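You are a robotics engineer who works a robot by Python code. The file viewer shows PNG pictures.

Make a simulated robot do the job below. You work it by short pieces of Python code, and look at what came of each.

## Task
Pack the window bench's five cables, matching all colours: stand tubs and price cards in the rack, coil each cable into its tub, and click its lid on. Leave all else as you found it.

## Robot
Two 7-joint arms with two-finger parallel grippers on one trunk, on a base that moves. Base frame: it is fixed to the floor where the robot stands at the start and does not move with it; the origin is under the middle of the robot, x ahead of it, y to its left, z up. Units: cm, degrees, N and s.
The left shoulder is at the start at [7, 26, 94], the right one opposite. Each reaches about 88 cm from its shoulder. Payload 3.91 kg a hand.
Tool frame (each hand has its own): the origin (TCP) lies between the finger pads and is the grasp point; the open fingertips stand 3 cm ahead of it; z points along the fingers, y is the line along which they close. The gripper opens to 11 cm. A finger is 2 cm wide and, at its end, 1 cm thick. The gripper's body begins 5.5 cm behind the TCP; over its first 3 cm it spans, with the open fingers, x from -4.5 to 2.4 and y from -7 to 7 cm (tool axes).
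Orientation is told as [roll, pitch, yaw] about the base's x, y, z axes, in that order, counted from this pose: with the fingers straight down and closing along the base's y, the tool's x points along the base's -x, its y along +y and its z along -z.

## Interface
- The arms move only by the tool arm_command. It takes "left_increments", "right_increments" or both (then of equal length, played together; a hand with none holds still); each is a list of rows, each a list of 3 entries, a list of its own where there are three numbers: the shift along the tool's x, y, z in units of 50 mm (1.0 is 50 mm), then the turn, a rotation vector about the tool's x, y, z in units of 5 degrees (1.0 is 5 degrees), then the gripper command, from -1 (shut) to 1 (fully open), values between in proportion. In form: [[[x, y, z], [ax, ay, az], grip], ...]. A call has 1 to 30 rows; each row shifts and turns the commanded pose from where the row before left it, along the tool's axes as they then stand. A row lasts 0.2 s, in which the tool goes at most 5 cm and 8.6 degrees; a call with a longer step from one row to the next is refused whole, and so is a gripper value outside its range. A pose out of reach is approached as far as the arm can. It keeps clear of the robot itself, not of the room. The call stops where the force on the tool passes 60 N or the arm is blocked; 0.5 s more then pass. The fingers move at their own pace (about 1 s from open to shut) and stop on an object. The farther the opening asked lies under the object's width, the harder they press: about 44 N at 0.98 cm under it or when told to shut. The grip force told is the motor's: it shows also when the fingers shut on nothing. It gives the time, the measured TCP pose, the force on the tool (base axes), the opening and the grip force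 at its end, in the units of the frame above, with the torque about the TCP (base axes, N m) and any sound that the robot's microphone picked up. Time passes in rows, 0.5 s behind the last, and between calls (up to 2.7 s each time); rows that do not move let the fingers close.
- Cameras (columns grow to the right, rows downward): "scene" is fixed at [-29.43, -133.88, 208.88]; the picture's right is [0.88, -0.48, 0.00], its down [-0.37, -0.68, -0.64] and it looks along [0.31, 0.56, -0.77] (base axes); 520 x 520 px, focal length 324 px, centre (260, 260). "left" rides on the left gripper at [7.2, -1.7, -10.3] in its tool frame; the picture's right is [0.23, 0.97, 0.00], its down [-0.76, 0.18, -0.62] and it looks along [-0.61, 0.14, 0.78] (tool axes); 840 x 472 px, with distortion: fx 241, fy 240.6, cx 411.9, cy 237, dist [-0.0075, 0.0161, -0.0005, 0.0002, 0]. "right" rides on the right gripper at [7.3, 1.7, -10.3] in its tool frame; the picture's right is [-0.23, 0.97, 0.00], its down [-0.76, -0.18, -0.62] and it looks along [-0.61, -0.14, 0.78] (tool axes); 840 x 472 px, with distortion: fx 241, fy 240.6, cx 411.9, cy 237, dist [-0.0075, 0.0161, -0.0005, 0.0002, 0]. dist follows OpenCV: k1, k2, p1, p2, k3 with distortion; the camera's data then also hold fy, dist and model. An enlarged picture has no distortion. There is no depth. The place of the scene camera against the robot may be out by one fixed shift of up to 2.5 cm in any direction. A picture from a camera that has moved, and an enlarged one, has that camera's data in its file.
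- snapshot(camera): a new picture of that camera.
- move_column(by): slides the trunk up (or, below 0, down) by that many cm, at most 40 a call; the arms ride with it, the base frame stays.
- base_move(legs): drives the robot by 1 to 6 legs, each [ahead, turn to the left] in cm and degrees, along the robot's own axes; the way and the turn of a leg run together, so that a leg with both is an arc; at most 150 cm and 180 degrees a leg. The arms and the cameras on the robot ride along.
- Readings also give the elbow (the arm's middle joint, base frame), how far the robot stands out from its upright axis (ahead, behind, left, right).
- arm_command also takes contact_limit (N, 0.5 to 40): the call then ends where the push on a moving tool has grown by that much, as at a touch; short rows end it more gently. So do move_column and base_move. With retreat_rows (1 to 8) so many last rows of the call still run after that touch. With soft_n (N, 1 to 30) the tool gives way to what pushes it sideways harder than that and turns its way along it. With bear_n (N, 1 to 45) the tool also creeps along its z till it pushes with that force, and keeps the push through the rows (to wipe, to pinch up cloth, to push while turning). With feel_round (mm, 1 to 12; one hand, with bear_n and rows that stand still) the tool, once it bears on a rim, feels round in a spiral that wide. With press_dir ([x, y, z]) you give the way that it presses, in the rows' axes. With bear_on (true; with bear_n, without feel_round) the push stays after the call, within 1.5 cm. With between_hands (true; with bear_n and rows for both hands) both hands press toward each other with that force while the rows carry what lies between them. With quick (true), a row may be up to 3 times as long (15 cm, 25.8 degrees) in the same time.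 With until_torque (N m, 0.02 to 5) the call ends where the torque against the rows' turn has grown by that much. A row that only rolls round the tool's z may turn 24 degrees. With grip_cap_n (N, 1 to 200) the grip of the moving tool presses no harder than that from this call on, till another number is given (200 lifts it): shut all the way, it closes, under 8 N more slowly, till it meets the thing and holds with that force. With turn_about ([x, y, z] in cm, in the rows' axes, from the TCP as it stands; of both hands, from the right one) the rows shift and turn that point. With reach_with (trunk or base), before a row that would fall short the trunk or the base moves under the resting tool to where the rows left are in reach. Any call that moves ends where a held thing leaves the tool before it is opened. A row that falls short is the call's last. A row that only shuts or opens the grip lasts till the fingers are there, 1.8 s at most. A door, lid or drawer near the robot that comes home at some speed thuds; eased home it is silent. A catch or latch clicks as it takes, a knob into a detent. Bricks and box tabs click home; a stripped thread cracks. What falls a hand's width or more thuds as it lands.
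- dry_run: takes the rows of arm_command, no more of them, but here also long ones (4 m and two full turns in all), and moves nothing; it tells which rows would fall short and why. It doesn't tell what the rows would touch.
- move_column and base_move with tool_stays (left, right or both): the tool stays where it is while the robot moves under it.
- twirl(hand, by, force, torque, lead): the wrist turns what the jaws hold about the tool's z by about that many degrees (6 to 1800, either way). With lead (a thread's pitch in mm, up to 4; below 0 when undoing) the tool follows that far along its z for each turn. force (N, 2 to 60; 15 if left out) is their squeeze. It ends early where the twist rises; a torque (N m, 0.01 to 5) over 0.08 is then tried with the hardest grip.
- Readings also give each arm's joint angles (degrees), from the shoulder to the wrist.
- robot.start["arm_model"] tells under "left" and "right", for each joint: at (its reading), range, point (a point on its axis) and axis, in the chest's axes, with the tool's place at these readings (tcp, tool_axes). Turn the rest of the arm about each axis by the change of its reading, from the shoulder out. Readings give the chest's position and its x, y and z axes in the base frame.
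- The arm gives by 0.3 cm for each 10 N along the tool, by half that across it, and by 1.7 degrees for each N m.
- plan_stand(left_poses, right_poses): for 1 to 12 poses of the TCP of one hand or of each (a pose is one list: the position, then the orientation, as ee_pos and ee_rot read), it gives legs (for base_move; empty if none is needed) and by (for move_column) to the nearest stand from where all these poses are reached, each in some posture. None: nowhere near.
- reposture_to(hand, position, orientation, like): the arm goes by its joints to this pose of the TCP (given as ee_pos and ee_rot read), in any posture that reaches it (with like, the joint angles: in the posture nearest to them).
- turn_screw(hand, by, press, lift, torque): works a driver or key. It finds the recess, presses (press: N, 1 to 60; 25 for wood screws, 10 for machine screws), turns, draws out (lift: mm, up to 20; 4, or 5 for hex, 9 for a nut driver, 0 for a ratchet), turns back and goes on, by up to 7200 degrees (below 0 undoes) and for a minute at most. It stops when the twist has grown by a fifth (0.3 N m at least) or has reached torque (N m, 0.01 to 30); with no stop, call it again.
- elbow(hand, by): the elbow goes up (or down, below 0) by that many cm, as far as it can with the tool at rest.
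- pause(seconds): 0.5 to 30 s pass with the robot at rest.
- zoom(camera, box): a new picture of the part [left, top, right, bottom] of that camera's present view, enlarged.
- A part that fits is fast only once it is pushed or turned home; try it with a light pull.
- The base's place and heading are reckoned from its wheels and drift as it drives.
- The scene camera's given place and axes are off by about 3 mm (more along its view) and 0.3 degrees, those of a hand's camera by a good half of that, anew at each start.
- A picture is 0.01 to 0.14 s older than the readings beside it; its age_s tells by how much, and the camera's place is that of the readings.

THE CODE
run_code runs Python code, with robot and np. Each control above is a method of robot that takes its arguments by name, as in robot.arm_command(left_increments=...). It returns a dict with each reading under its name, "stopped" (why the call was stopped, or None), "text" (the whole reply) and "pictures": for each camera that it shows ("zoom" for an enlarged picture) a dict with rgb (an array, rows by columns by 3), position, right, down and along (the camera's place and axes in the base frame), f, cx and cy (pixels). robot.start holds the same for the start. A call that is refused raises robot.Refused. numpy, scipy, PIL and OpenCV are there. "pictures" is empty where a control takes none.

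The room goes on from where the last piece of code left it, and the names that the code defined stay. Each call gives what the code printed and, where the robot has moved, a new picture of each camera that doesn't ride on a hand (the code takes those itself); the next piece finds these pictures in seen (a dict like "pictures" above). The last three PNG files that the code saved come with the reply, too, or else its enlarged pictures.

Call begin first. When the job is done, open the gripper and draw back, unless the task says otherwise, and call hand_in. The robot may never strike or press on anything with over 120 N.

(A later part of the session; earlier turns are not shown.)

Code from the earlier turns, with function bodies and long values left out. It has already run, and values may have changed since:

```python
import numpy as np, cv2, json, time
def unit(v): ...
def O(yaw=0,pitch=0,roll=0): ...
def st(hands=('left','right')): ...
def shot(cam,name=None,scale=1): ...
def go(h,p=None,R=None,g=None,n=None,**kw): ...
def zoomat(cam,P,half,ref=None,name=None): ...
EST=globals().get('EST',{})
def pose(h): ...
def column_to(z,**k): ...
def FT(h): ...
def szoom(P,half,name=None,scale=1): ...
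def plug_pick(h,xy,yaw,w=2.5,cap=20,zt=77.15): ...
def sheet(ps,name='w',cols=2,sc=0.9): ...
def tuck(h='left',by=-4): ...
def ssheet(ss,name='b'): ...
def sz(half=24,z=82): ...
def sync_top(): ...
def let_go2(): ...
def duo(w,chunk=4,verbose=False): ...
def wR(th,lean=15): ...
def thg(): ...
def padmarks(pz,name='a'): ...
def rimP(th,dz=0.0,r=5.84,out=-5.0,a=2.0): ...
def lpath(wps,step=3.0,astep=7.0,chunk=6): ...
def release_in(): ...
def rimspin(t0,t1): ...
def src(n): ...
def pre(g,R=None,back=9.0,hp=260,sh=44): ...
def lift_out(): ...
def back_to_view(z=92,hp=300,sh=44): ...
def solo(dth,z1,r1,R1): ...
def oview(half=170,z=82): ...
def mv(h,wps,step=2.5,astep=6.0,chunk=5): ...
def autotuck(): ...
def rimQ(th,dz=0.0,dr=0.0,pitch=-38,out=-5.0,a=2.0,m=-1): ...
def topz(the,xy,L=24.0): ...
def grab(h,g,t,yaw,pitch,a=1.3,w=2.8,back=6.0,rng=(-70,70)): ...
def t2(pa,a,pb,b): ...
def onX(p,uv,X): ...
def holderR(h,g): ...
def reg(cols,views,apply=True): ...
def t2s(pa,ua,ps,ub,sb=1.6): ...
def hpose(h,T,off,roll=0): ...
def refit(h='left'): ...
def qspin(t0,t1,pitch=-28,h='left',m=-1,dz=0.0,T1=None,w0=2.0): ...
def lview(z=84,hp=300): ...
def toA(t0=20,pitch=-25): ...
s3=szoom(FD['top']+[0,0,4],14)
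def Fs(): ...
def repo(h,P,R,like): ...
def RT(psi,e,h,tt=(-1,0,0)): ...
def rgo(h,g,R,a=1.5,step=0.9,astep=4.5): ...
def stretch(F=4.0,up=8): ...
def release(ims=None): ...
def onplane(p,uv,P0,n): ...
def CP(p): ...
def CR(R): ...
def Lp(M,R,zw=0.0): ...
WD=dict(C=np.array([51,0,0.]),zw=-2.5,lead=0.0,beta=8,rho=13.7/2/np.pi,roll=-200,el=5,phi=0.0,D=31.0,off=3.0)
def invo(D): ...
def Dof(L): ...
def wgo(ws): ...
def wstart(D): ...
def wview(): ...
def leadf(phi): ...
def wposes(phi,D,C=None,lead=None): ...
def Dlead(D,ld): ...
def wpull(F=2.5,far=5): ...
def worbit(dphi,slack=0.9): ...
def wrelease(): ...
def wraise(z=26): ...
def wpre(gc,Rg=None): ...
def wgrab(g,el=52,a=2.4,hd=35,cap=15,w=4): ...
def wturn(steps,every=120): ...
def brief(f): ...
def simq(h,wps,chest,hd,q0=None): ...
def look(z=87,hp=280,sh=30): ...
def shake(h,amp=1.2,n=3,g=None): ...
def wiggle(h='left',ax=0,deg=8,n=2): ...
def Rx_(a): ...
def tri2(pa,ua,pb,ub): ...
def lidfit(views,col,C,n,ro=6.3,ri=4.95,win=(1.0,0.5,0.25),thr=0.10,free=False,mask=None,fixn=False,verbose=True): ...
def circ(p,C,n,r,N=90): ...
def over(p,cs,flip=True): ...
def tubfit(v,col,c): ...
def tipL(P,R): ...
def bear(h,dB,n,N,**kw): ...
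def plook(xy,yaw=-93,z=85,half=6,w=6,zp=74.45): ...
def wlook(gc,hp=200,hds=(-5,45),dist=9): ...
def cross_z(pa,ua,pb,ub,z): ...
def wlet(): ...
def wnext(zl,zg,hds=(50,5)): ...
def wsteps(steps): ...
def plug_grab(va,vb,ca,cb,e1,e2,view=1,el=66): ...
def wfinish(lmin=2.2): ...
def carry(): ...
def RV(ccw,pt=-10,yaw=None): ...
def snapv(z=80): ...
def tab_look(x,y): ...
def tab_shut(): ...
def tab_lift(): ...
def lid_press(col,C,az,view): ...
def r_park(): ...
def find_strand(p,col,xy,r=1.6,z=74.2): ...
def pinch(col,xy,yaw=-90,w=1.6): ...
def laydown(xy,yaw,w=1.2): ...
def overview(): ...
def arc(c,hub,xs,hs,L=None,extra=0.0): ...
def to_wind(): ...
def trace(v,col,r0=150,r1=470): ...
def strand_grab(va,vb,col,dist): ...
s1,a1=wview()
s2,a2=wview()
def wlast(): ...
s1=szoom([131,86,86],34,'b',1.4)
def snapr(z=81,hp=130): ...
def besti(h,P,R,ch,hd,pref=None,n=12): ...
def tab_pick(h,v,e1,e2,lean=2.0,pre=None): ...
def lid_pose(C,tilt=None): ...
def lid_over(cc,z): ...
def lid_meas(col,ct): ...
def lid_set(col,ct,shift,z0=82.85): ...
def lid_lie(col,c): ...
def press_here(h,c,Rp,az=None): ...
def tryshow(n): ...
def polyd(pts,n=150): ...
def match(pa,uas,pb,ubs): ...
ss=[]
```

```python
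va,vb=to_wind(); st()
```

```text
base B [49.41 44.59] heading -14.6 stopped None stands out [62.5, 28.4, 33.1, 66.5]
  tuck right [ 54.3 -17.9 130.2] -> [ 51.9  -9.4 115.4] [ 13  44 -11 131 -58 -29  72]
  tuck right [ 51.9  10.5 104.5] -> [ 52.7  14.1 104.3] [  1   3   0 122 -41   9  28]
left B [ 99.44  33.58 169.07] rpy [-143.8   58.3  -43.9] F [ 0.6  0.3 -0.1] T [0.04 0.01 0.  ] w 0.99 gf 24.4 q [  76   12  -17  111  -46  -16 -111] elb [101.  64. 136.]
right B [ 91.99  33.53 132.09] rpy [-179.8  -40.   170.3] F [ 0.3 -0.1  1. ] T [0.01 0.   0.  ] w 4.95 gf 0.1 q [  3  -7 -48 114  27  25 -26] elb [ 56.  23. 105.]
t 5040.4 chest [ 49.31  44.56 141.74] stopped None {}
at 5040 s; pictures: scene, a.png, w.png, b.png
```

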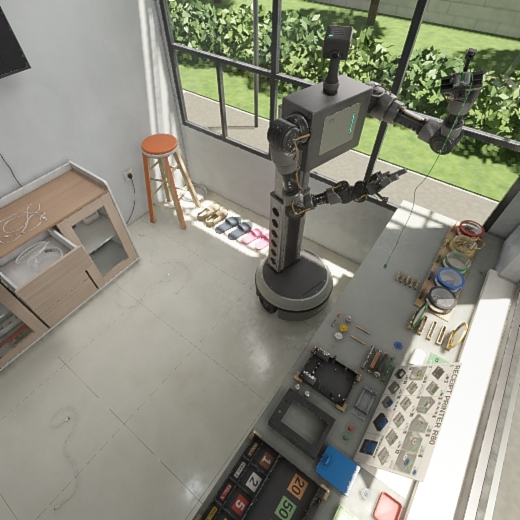

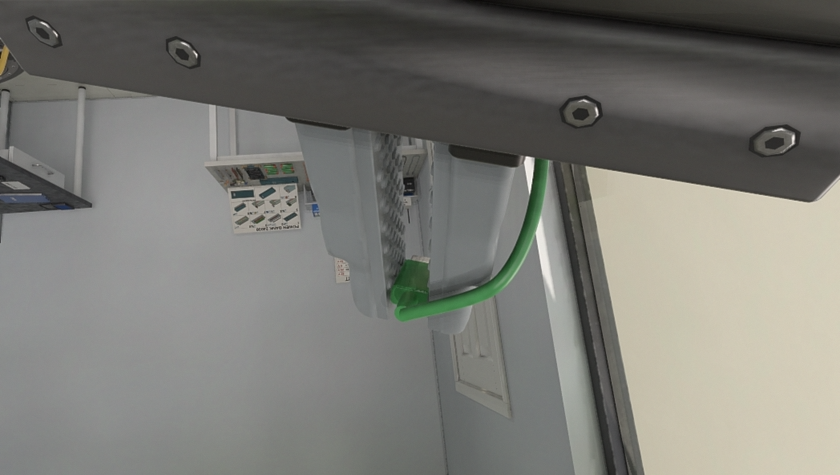

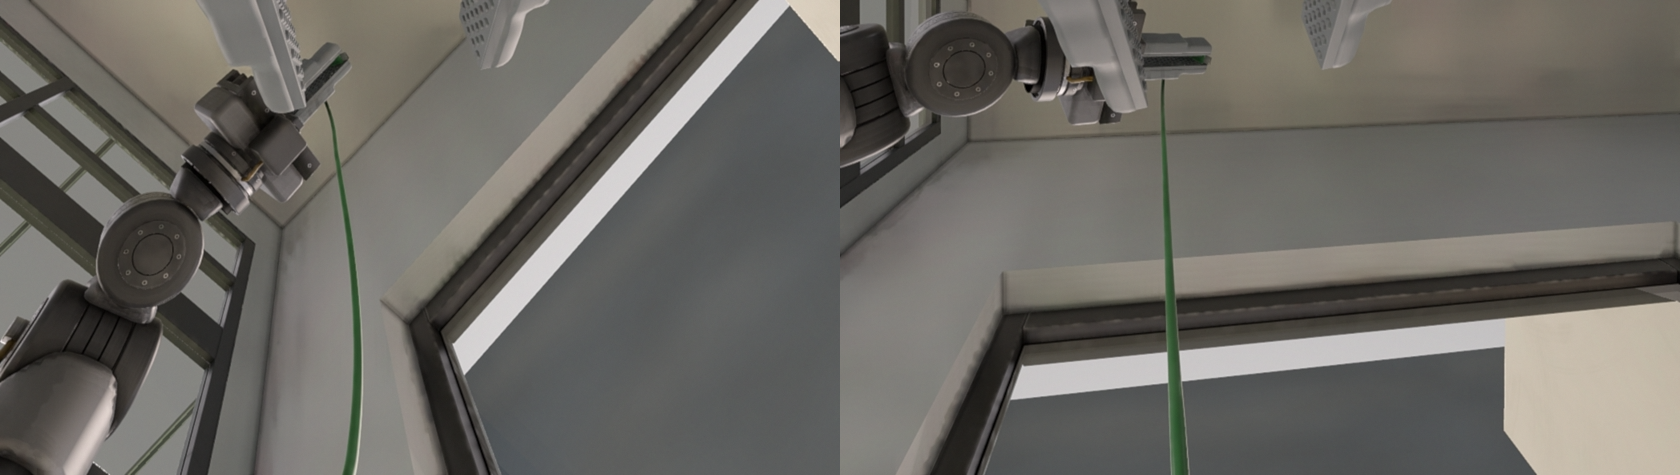

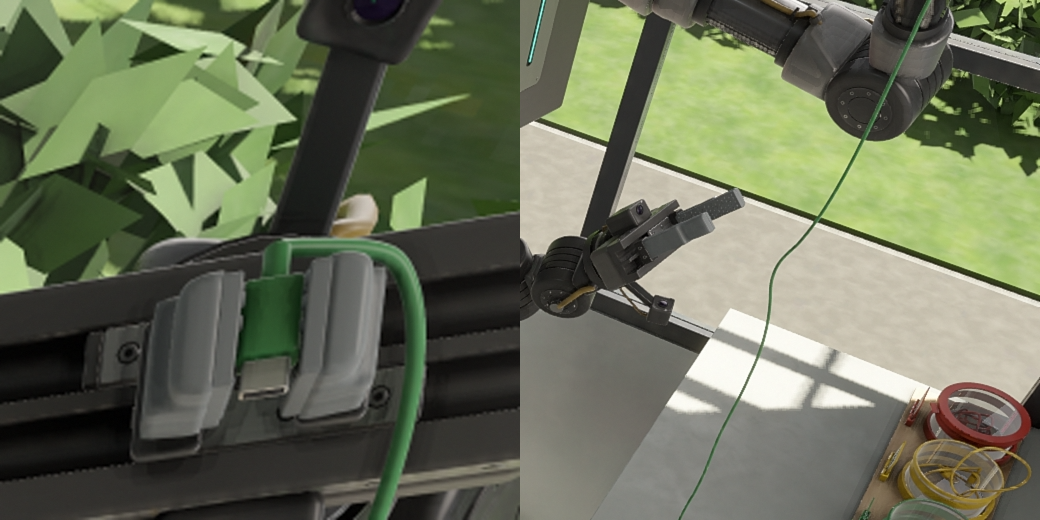

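```python
print(brief(leadf)); print(brief(invo)); print(brief(wview))
WD.update(phi=0,rho=14.5/2/np.pi,zw=-2.2,lead=-1.2,over=8)
print(strand_grab(va,vb,'green',33))
wstart(31); wpull()
s,a=wview(); ssheet([s]); sheet([a,zoomat('right',pose('right')[0],260)])
```

```text
phi 360 % ->f; WD lead sub WD get over 6.0 () float np interp f (0, 95, 140, 225, 275, 360) (0, 0, 1, 1, 0, 0) () () * + RET
WD rho sub ->r; np sqrt * * - () r np arccos / () * - RET
pose left () ->('pl', 'RL'); szoom pl 1 RL None None 2 sub * - 15 () zoomat left pl 200 () RET
[array([102.25,  35.05, 137.13]), array([102.11,  35.04, 136.13]), array([101.95,  35.04, 135.13]), array([101.76,  35.03, 134.13])]
right B [100.87  34.94 133.58] rpy [-179.9  -35.  -174.7] F [-0.4 -0.3  0.5] T [-0.03  0.01  0.02] w 0.25 gf 19.1 q [ 20  -6 -48  98  27  28  -3] elb [ 66.  19. 107.]
t 5046.1 chest [ 49.31  44.56 141.75] stopped None {}
dist 33.1
True
phi    0  D 31.00 -> 32.71  len 29.16  F 1.3  0.25 0.98
at 5056 s; pictures: scene, b.png, w.png
```

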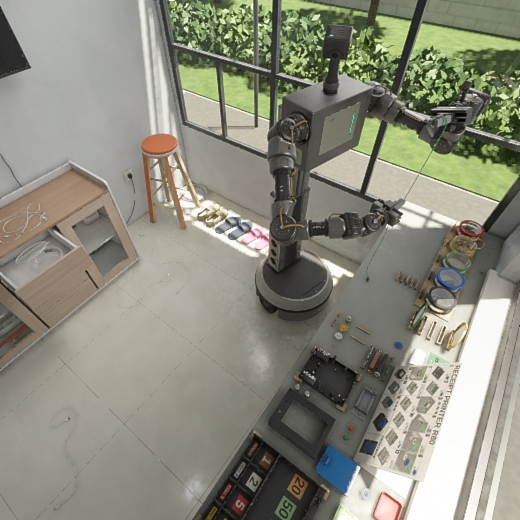

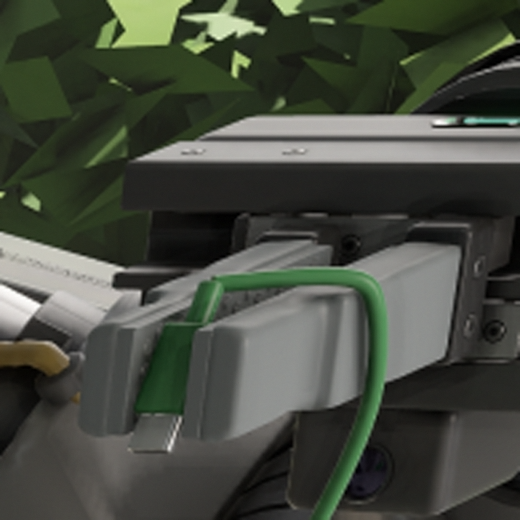

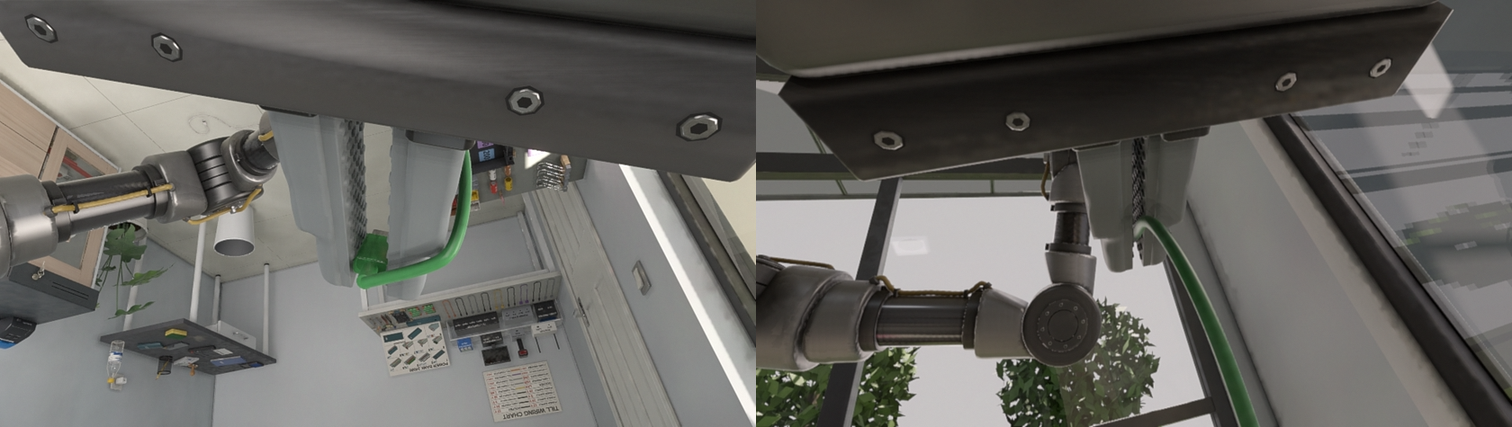

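```python
wturn([60]*6)
```

```text
phi   60  D 29.38 -> 30.03  len 26.50  F 2.4  0.25 0.98
phi  120  D 26.71 -> 27.06  len 23.53  F 2.5  0.25 0.98
phi  180  D 23.73 -> 24.72  len 21.20  F 0.7  0.25 0.98
phi  240  D 21.39 -> 22.68  len 19.17  F 1.5  0.25 0.98
phi  300  D 19.34 -> 20.45  len 16.96  F 1.6  0.25 0.98
phi  360  D 17.11 -> 18.12  len 14.65  F 1.0  0.25 0.98
at 5081 s; pictures: scene, b.png, w.png, c.png
```

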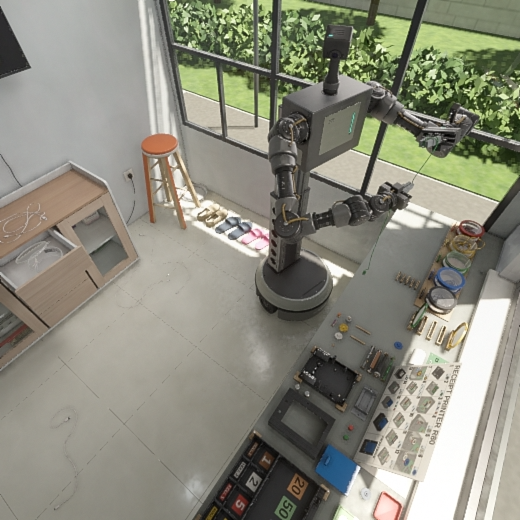

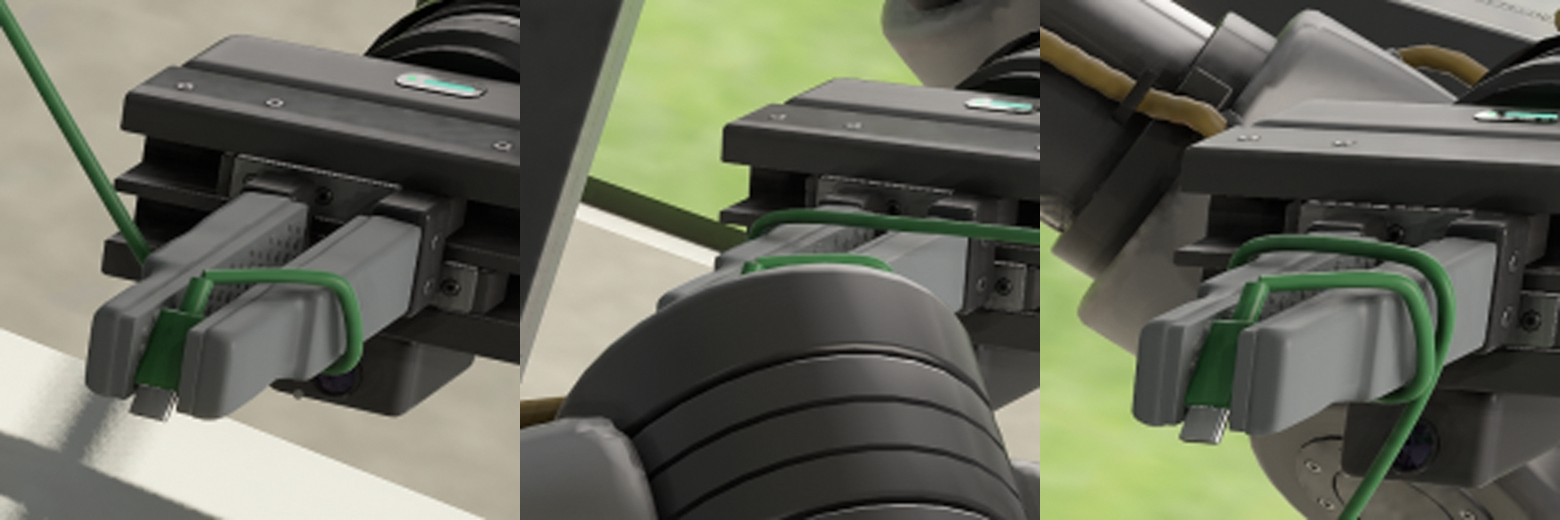

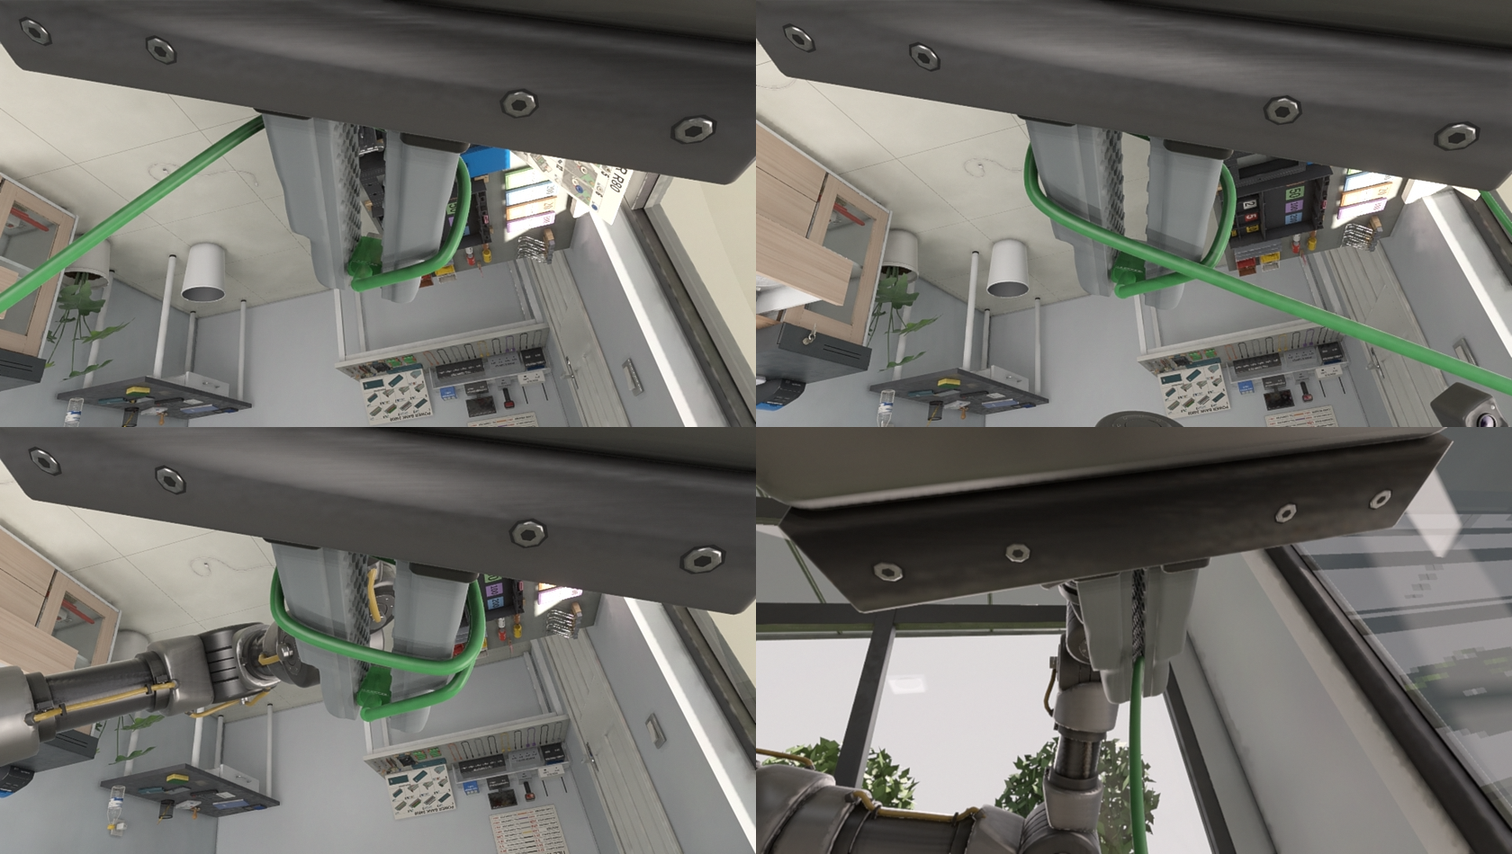

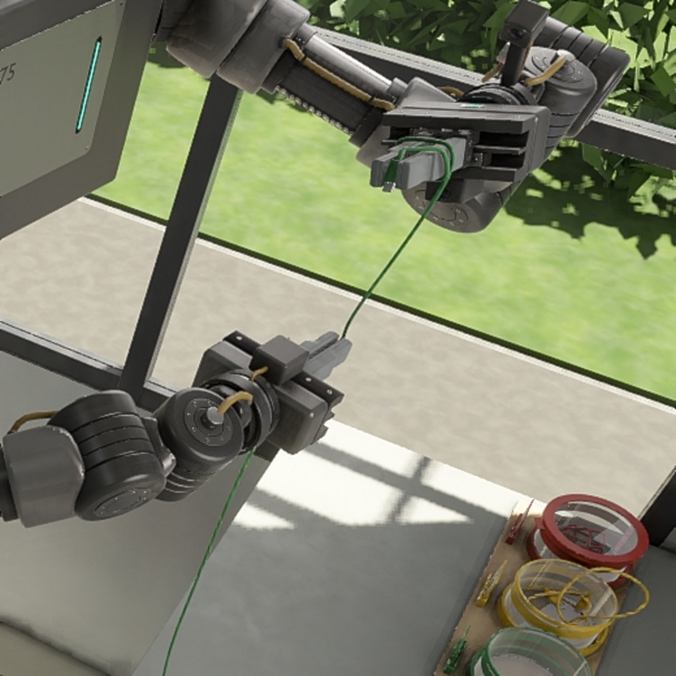

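```python
WD.update(lead=-5.5,over=11.2)
wsteps([45,45,50])
s1,a1=wview()
WD.update(lead=-1,over=6.7)
wsteps([45,45])
s2,a2=wview()
wsteps([45])
ok=wfinish(2.6)
s3,a3=wview()
ssheet([s1,s2,s3]); sheet([a1,a2,a3,zoomat('right',pose('right')[0],260)]); print(WD)
```

```text
phi  405  D 15.38 -> 16.21  len 12.75  F 2.2  0.25 0.98
phi  450  D 13.47 -> 13.35  len 9.93  F 1.3  0.25 0.98
Traceback (most recent call last):
  File "code577", line 3, in <module>
    wsteps([45,45,50])
    ~~~~~~^^^^^^^^^^^^
  File "code487", line 3, in wsteps
    worbit(d_)
    ~~~~~~^^^^
  File "code412", line 10, in worbit
    wgo(ws); WD['phi']+=dphi; WD['D']=D
    ~~~^^^^
  File "code408", line 16, in wgo
    if F>9: raise Unsafe('tension %.1f'%F)
            ^^^^^^^^^^^^^^^^^^^^^^^^^^^^^^
Unsafe: tension 42.8
at 5089 s; pictures: scene
```

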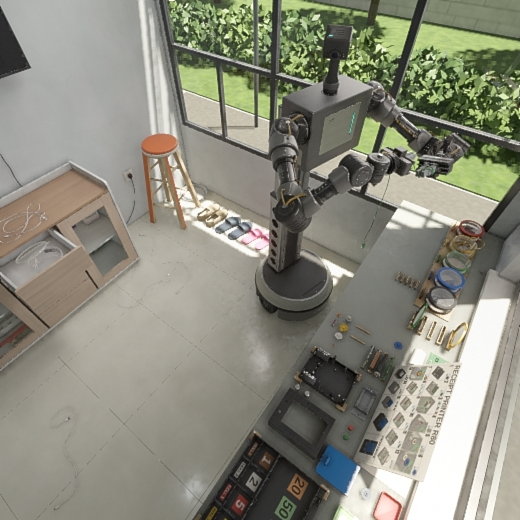

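```python
st(); print(WD)
s,a=wview(); pl,RL_=pose('left'); pr,RR_=pose('right')
print('R tip in L',RL_.T@(pr+3*RR_[:,2]-pl), 'F in L',RL_.T@FT('right')[0])
ssheet([s,szoom(pl,35)]); sheet([a,zoomat('right',pr,260),shot('left'),shot('right')])
```

```text
left B [100.93  29.99 140.07] rpy [-107.1   71.5  -28.5] F [ -9.2 -25.4  34.7] T [0.96 1.61 1.5 ] w 0.97 gf 23.6 q [  57   24  -38  104  -43   14 -128] elb [ 96.  73. 125.]
right B [ 94.5   27.72 144.54] rpy [  3.6 -80.2  69.8] F [  9.2  25.4 -33.2] T [-0.55  0.13 -0.04] w 0.26 gf 19.8 q [ 73  38 -44 118 -46  16  91] elb [ 74. -12. 135.]
t 5088.8 chest [ 49.33  44.69 141.88] stopped None {}
{'C': array([51.,  0.,  0.]), 'zw': -2.2, 'lead': -5.5, 'beta': 4, 'rho': 2.3077466748324826, 'roll': -200, 'el': 5, 'phi': 450, 'D': np.float64(13.353787235465711), 'off': 3.0, 'over': 11.2}
R tip in L [5.4  4.13 0.99] F in L [-30.21   5.85 -29.78]
at 5092 s; pictures: b.png, w.png
```

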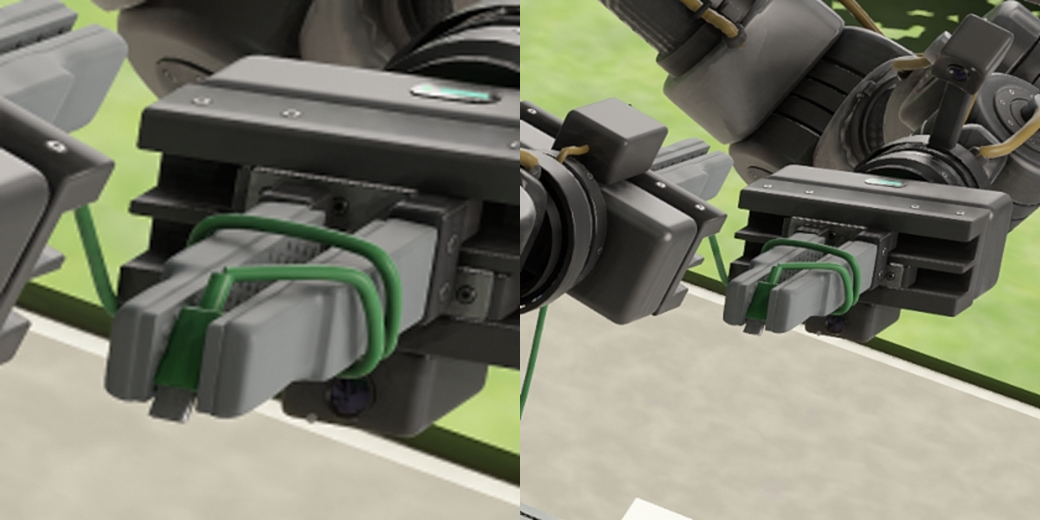

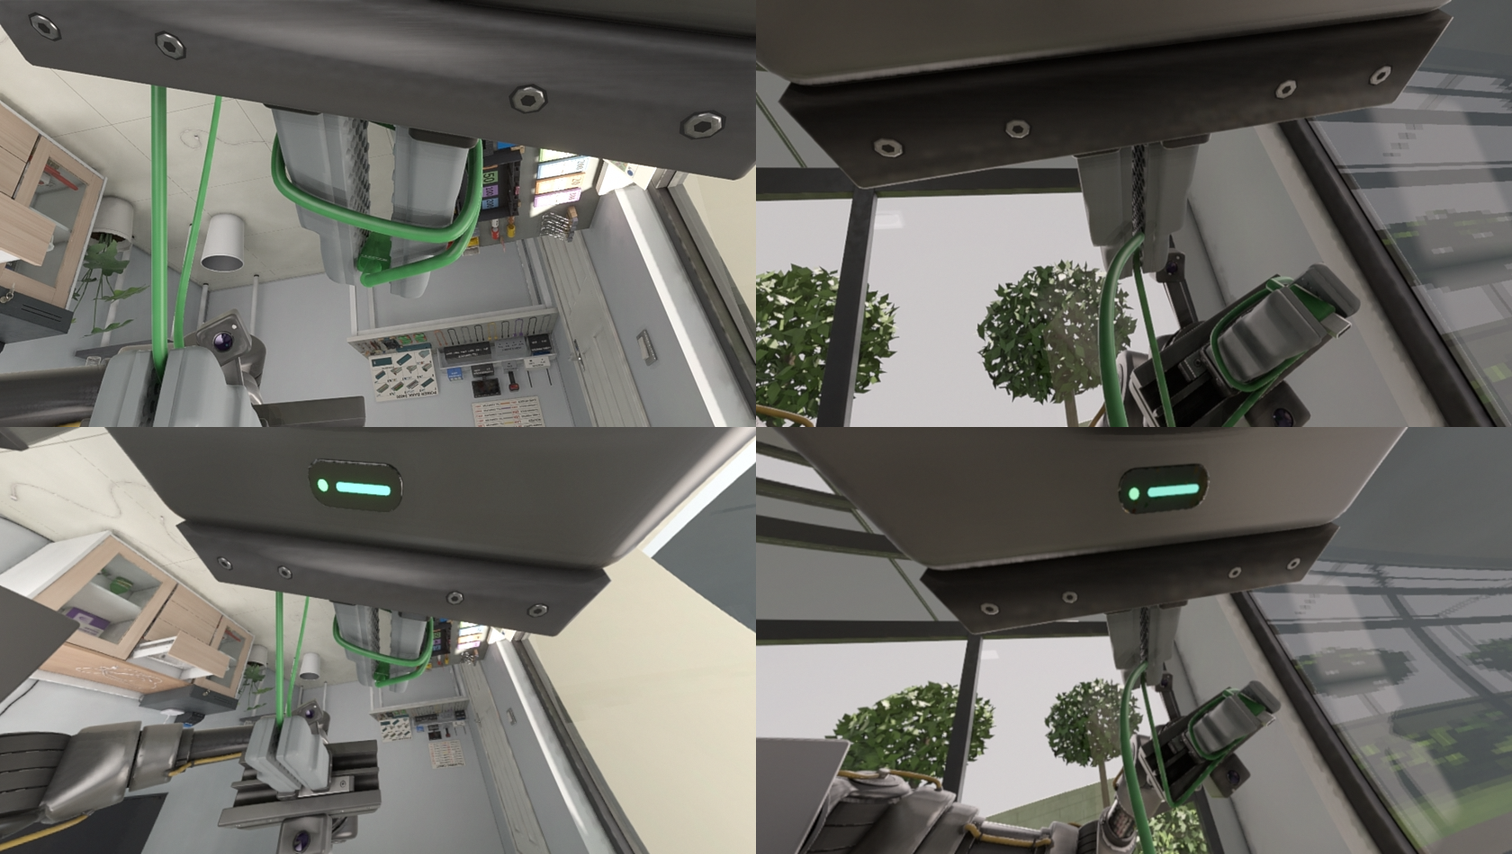

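```python
u=unit(FT('right')[0]); pr,RR_=pose('right')
EST.clear()
r=go('right',pr+1.6*u,RR_,step=0.5,quiet=True,check=False); EST.clear()
st(); s,a=wview(); pl,RL_=pose('left'); pr,RR_=pose('right')
print('R tip in L',RL_.T@(pr+3*RR_[:,2]-pl))
for ph in (450,420,390):
    l,r_=wposes(ph,13.0,lead=-2.0); print(ph, l[1].T@(r_[0]+3*r_[1][:,2]-l[0]))
ssheet([s]); sheet([a,zoomat('right',pl-4*RL_[:,2]-2*RL_[:,0],130)],sc=1)
```

```text
left B [101.22  30.34 139.39] rpy [-105.8   70.6  -28.3] F [ -5.2 -14.8  20.7] T [0.6  0.98 0.87] w 0.97 gf 23.6 q [  57   24  -38  103  -43   16 -130] elb [ 97.  73. 125.]
right B [ 94.9   28.31 143.88] rpy [  2.5 -80.9  70.8] F [  6.3  15.5 -21.1] T [-0.38  0.06  0.  ] w 0.26 gf 19.9 q [ 72  38 -45 118 -45  15  90] elb [ 74. -11. 134.]
t 5092.9 chest [ 49.38  44.68 141.88] stopped None {}
R tip in L [5.51 3.95 0.84]
Traceback (most recent call last):
  File "code579", line 8, in <module>
    l,r_=wposes(ph,13.0,lead=-2.0); print(ph, l[1].T@(r_[0]+3*r_[1][:,2]-l[0]))
    ^^^^
ValueError: too many values to unpack (expected 2)
at 5093 s; pictures: scene, 8144_zoom.png, 8146_zoom.png
```

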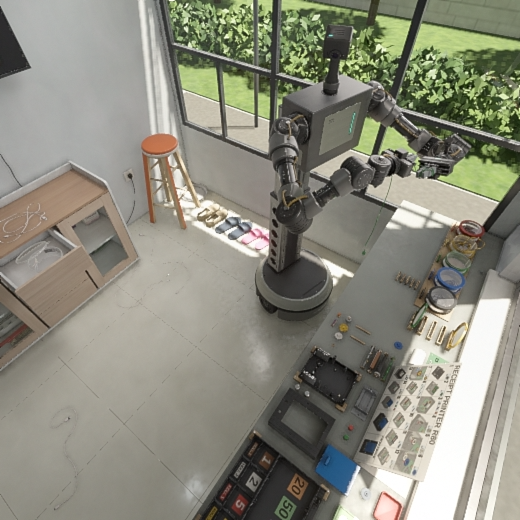

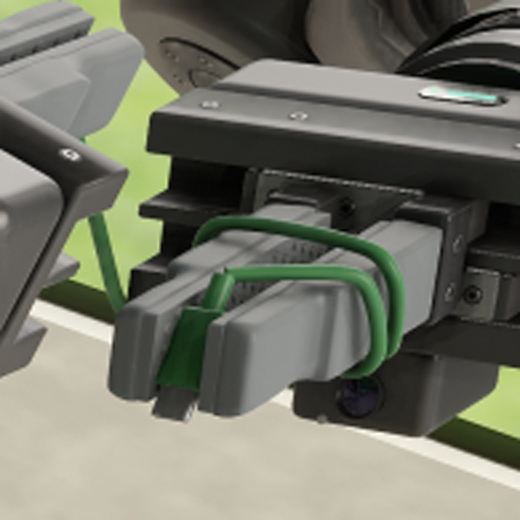

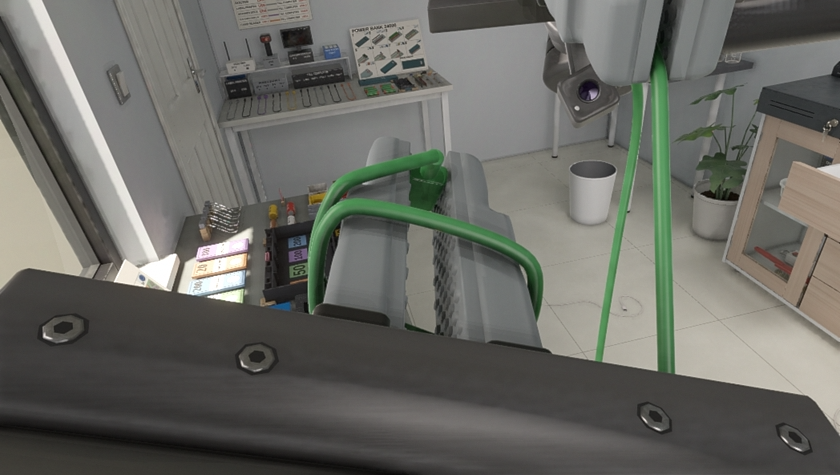

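```python
pl,RL_=pose('left'); pr,RR_=pose('right')
u=RL_@unit([-0.72,0.33,-0.6])
r=go('right',pr+2.6*u,RR_,step=0.5,quiet=True,check=False); EST.clear()
st(); s,a=wview(); pl,RL_=pose('left'); pr,RR_=pose('right')
print('R tip in L',RL_.T@(pr+3*RR_[:,2]-pl))
for ph in (450,420,390):
    w_=wposes(ph,13.0,lead=-2.0); l,r_=w_[0],w_[1]; print(ph, l[1].T@(r_[0]+3*r_[1][:,2]-l[0]))
ssheet([s]); sheet([a,zoomat('right',pl-4*RL_[:,2]-2*RL_[:,0],160)],sc=1)
```

```text
left B [101.29  30.89 138.63] rpy [-104.6   69.2  -28.4] F [-0.5 -0.9  2.1] T [-0.    0.06  0.11] w 0.97 gf 23.6 q [  56   25  -38  102  -43   19 -132] elb [ 97.  73. 124.]
right B [ 94.91  29.13 142.73] rpy [ -0.5 -82.4  73.6] F [-0.1  2.  -2.5] T [-0.03  0.01  0.02] w 0.25 gf 19.9 q [ 69  37 -45 118 -44  13  88] elb [ 74. -11. 132.]
t 5094.4 chest [ 49.36  44.67 141.89] stopped None {}
R tip in L [5.37 4.   0.68]
450 [ 4.45 12.22 -4.2 ]
420 [-2.26 12.8  -4.2 ]
390 [-8.36  9.96 -4.2 ]
at 5095 s; pictures: scene, b.png, w.png
```

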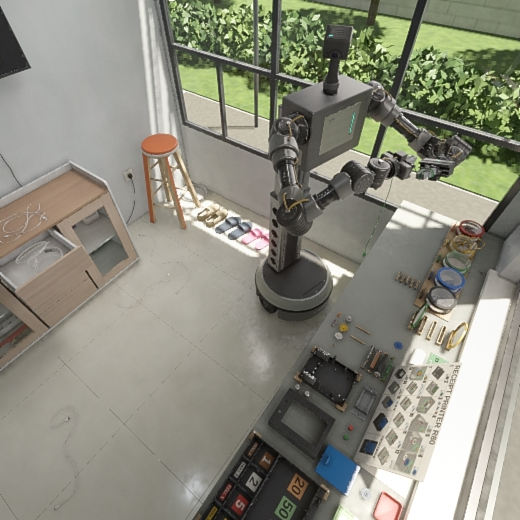

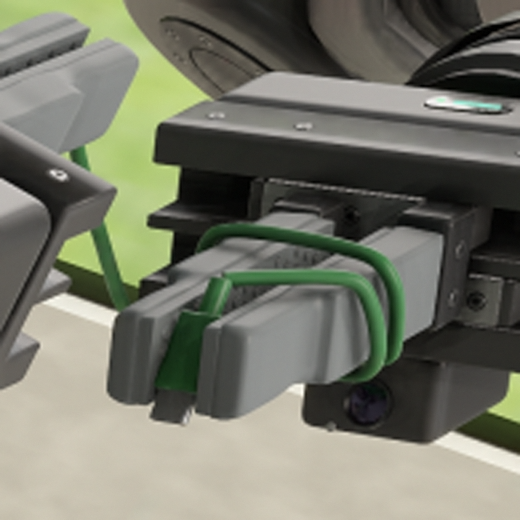

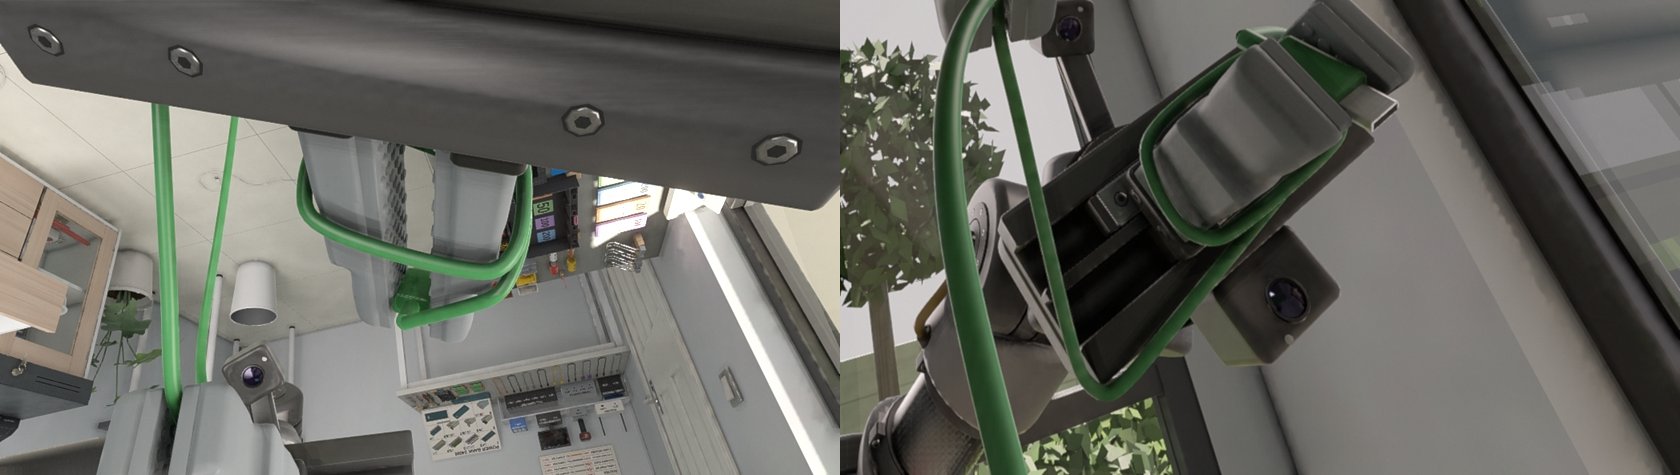

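```python
print(brief(wgo))
WD.update(lead=0,over=0)
pts=[(478,6.9,2.9),(468,7.4,2.9),(458,8,2.9),(446,9,2.6),(435,10,2.2),(422,11,1.6),(410,12,1),(400,13,0.5),(390,14,0)]
ws=[wposes(ph,D_,lead=ld) for ph,D_,ld in pts]
print([ (w_[0][0]-pl).round(1).tolist() for w_ in ws[:2]],[ (w_[1][0]-pr).round(1).tolist() for w_ in ws[:2]])
```

```text
range 0 len ws () 6 () ->i; both i 6 + sli ->('w', 'w'); 0 sub ->w; i 6 + sli ->('w', 'w'); 1 sub ->w; G right sub 6 89.5 ('chunk', 'emax') () np linalg norm FT right () 0 sub () ->F; F 9 bool(>) Unsafe tension %.1f F % () ->w; ->w;
[[0.1, -1.0, 1.8], [0.5, -1.1, 2.3]] [[-0.5, -0.9, 1.4], [-1.0, -0.9, 0.9]]
at 5095 s; pictures: none, as the robot has not moved
```

```python
wgo(ws[:3]); print(FT('right')[0]); s1,a1=wview()
wgo(ws[3:]); print(FT('right')[0]); s2,a2=wview()
WD.update(phi=390,D=14.0,lead=-1.2,over=8)
pl,RL_=pose('left')
ssheet([s1,s2]); sheet([a2,zoomat('right',pl-2*RL_[:,2],160)],sc=1)
```

```text
[-0.13  0.18 -0.5 ]
[ 0.04 -0.13  0.  ]
at 5099 s; pictures: scene, b.png, w.png
```

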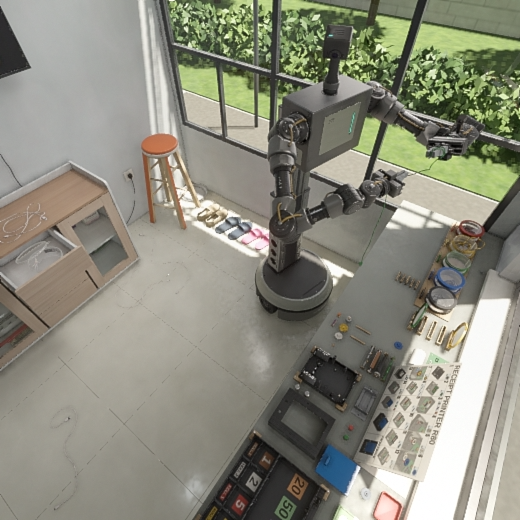

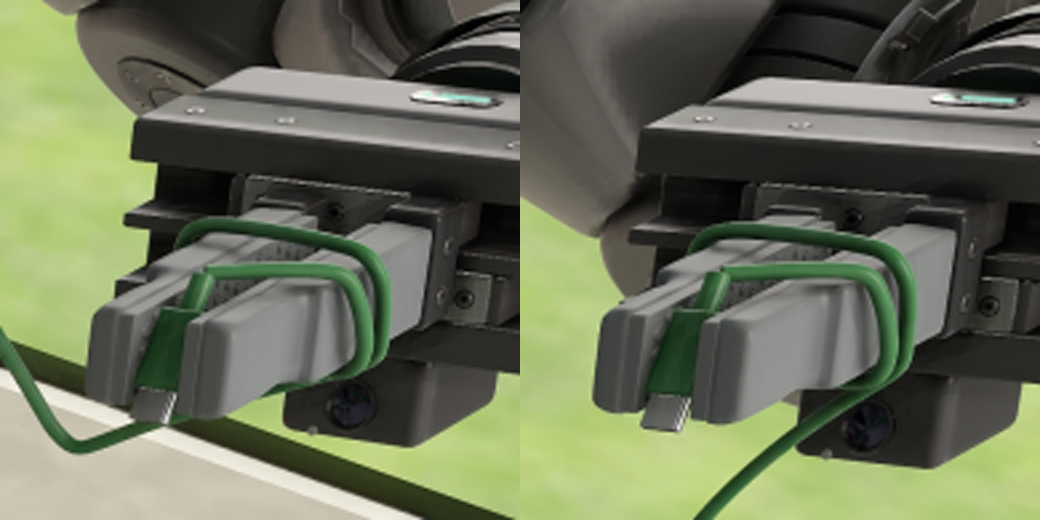

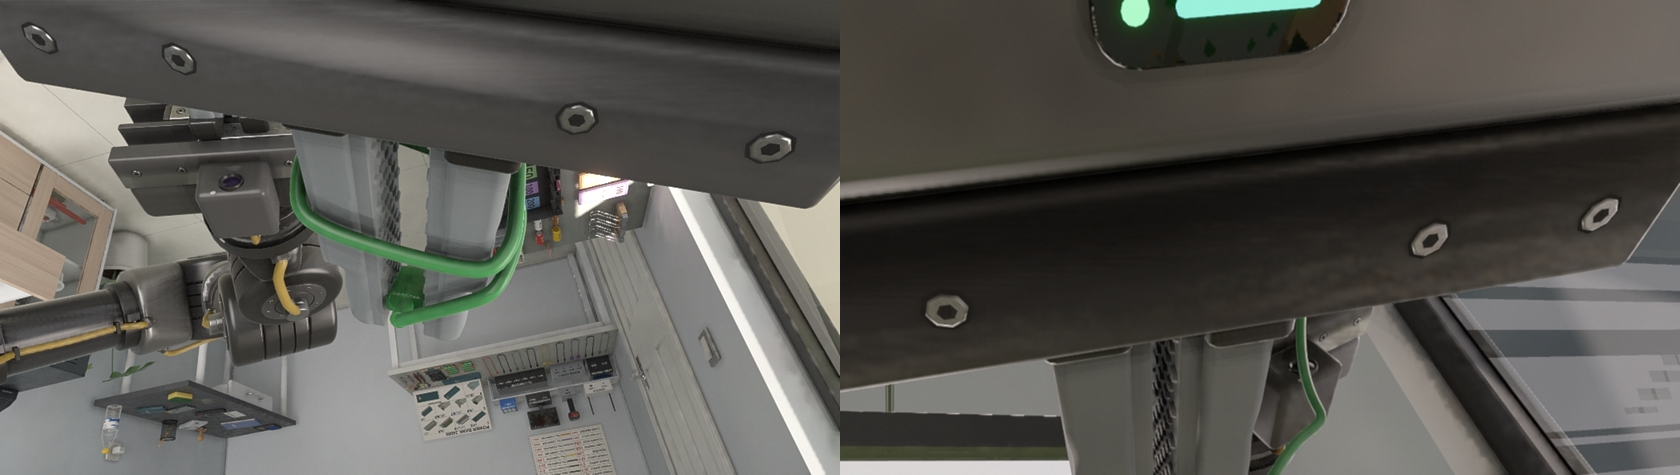

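```python
WD.update(lead=-2.2,over=7.9)
wpull()
wsteps([30,30,25,25])
s1,a1=wview()
WD.update(lead=-1,over=6.7)
wsteps([45,45])
s2,a2=wview()
wsteps([45])
s3,a3=wview()
ssheet([s1,s2,s3]); sheet([a1,a2,a3,zoomat('right',pose('right')[0],260)]); print(WD)
```

```text
phi  390  D 14.00 -> 15.88  len 12.42  F 1.1  0.26 0.98
phi  420  D 13.75 -> 15.64  len 12.19  F 1.9  0.26 0.98
phi  450  D 13.50 -> 15.03  len 11.59  F 1.1  0.26 0.98
phi  475  D 13.10 -> 13.86  len 10.43  F 2.2  0.26 0.98
phi  500  D 11.92 -> 13.06  len 9.64  F 1.6  0.25 0.98
phi  545  D 10.29 -> 11.09  len 7.71  F 1.7  0.25 0.98
phi  590  D 8.29 -> 8.82  len 5.50  F 0.5  0.25 0.98
phi  635  D 5.95 -> 6.17  len 2.98  F 1.7  0.26 0.98
{'C': array([51.,  0.,  0.]), 'zw': -2.2, 'lead': -1, 'beta': 4, 'rho': 2.3077466748324826, 'roll': -200, 'el': 5, 'phi': 635, 'D': np.float64(6.169627504899072), 'off': 3.0, 'over': 6.7}
at 5125 s; pictures: scene, b.png, w.png
```

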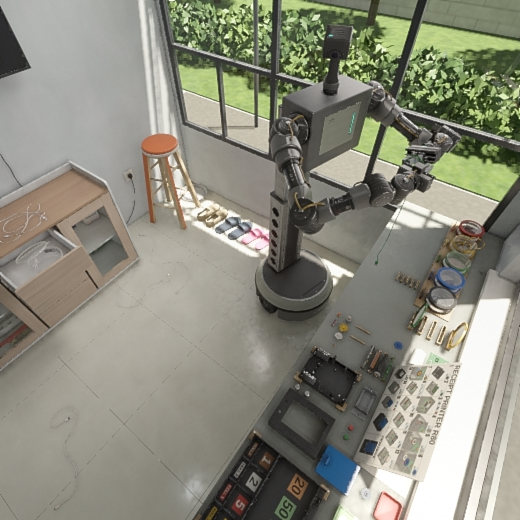

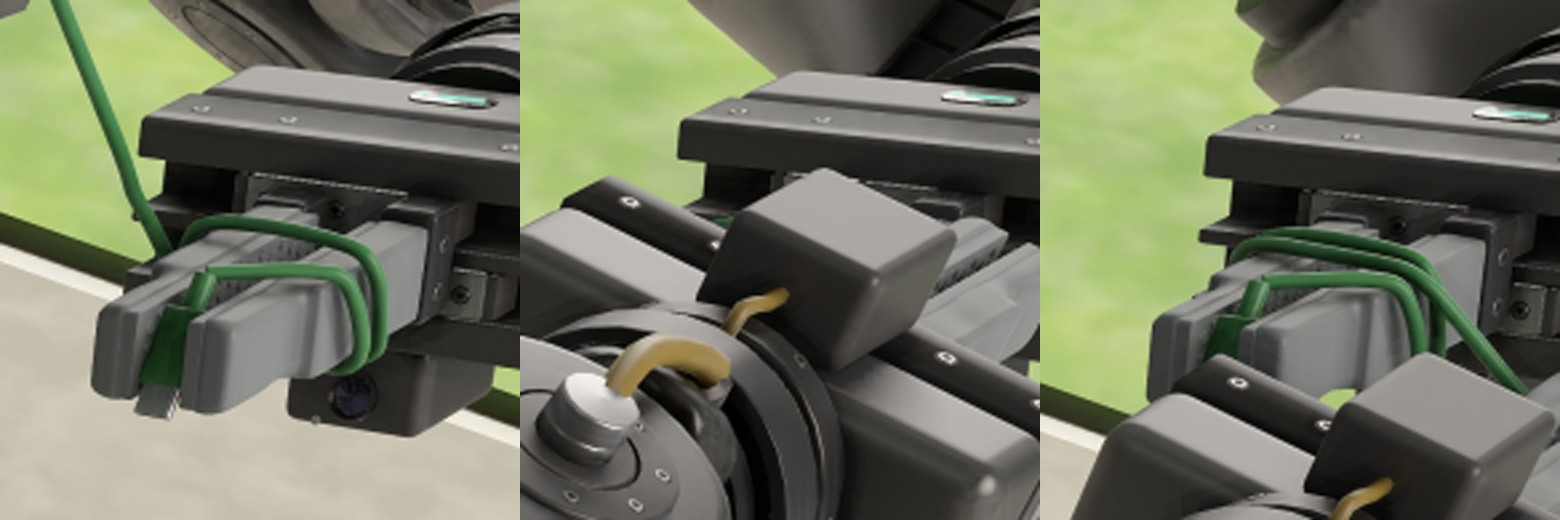

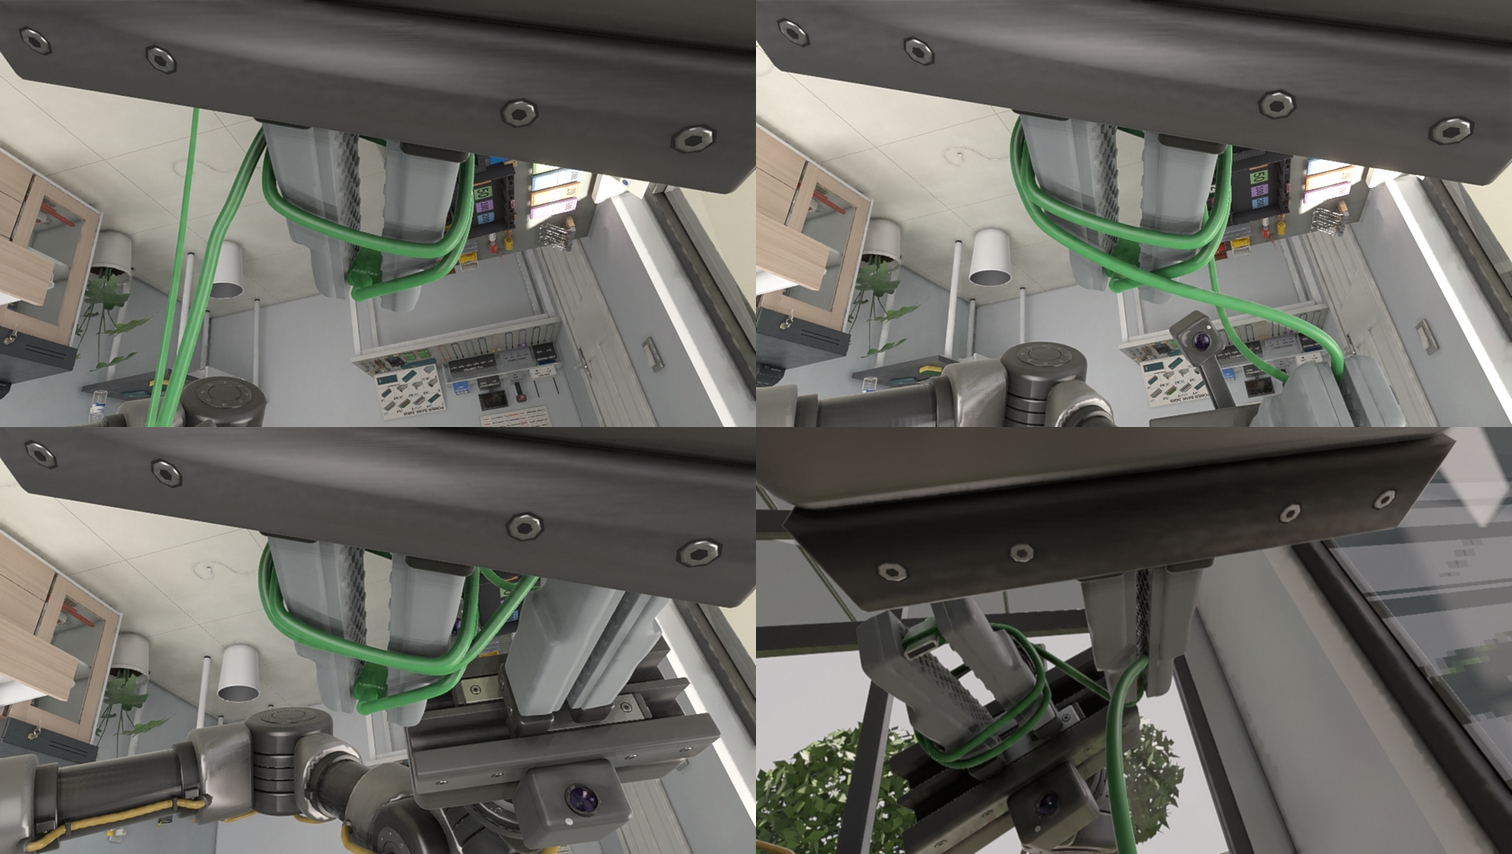

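```python
wlet(); va,vb=wnext(27,-8); st()
```

```text
left B [ 99.66  29.38 169.47] rpy [-128.1   65.3  -40.1] F [ 0.7 -0.2 -0.2] T [-0.03  0.01  0.01] w 0.98 gf 24.4 q [  88   17  -32   98  -42    1 -104] elb [101.  67. 143.]
right B [ 91.97  33.6  131.11] rpy [-180.   -40.   170.4] F [ 0.8 -0.5 -0.9] T [-0.03 -0.02  0.03] w 5.03 gf 0.1 q [  2  -7 -48 113  26  28 -25] elb [ 55.  23. 105.]
t 5144.4 chest [ 49.29  44.68 141.79] stopped None {}
at 5144 s; pictures: scene, w.png, b.png, a.png
```

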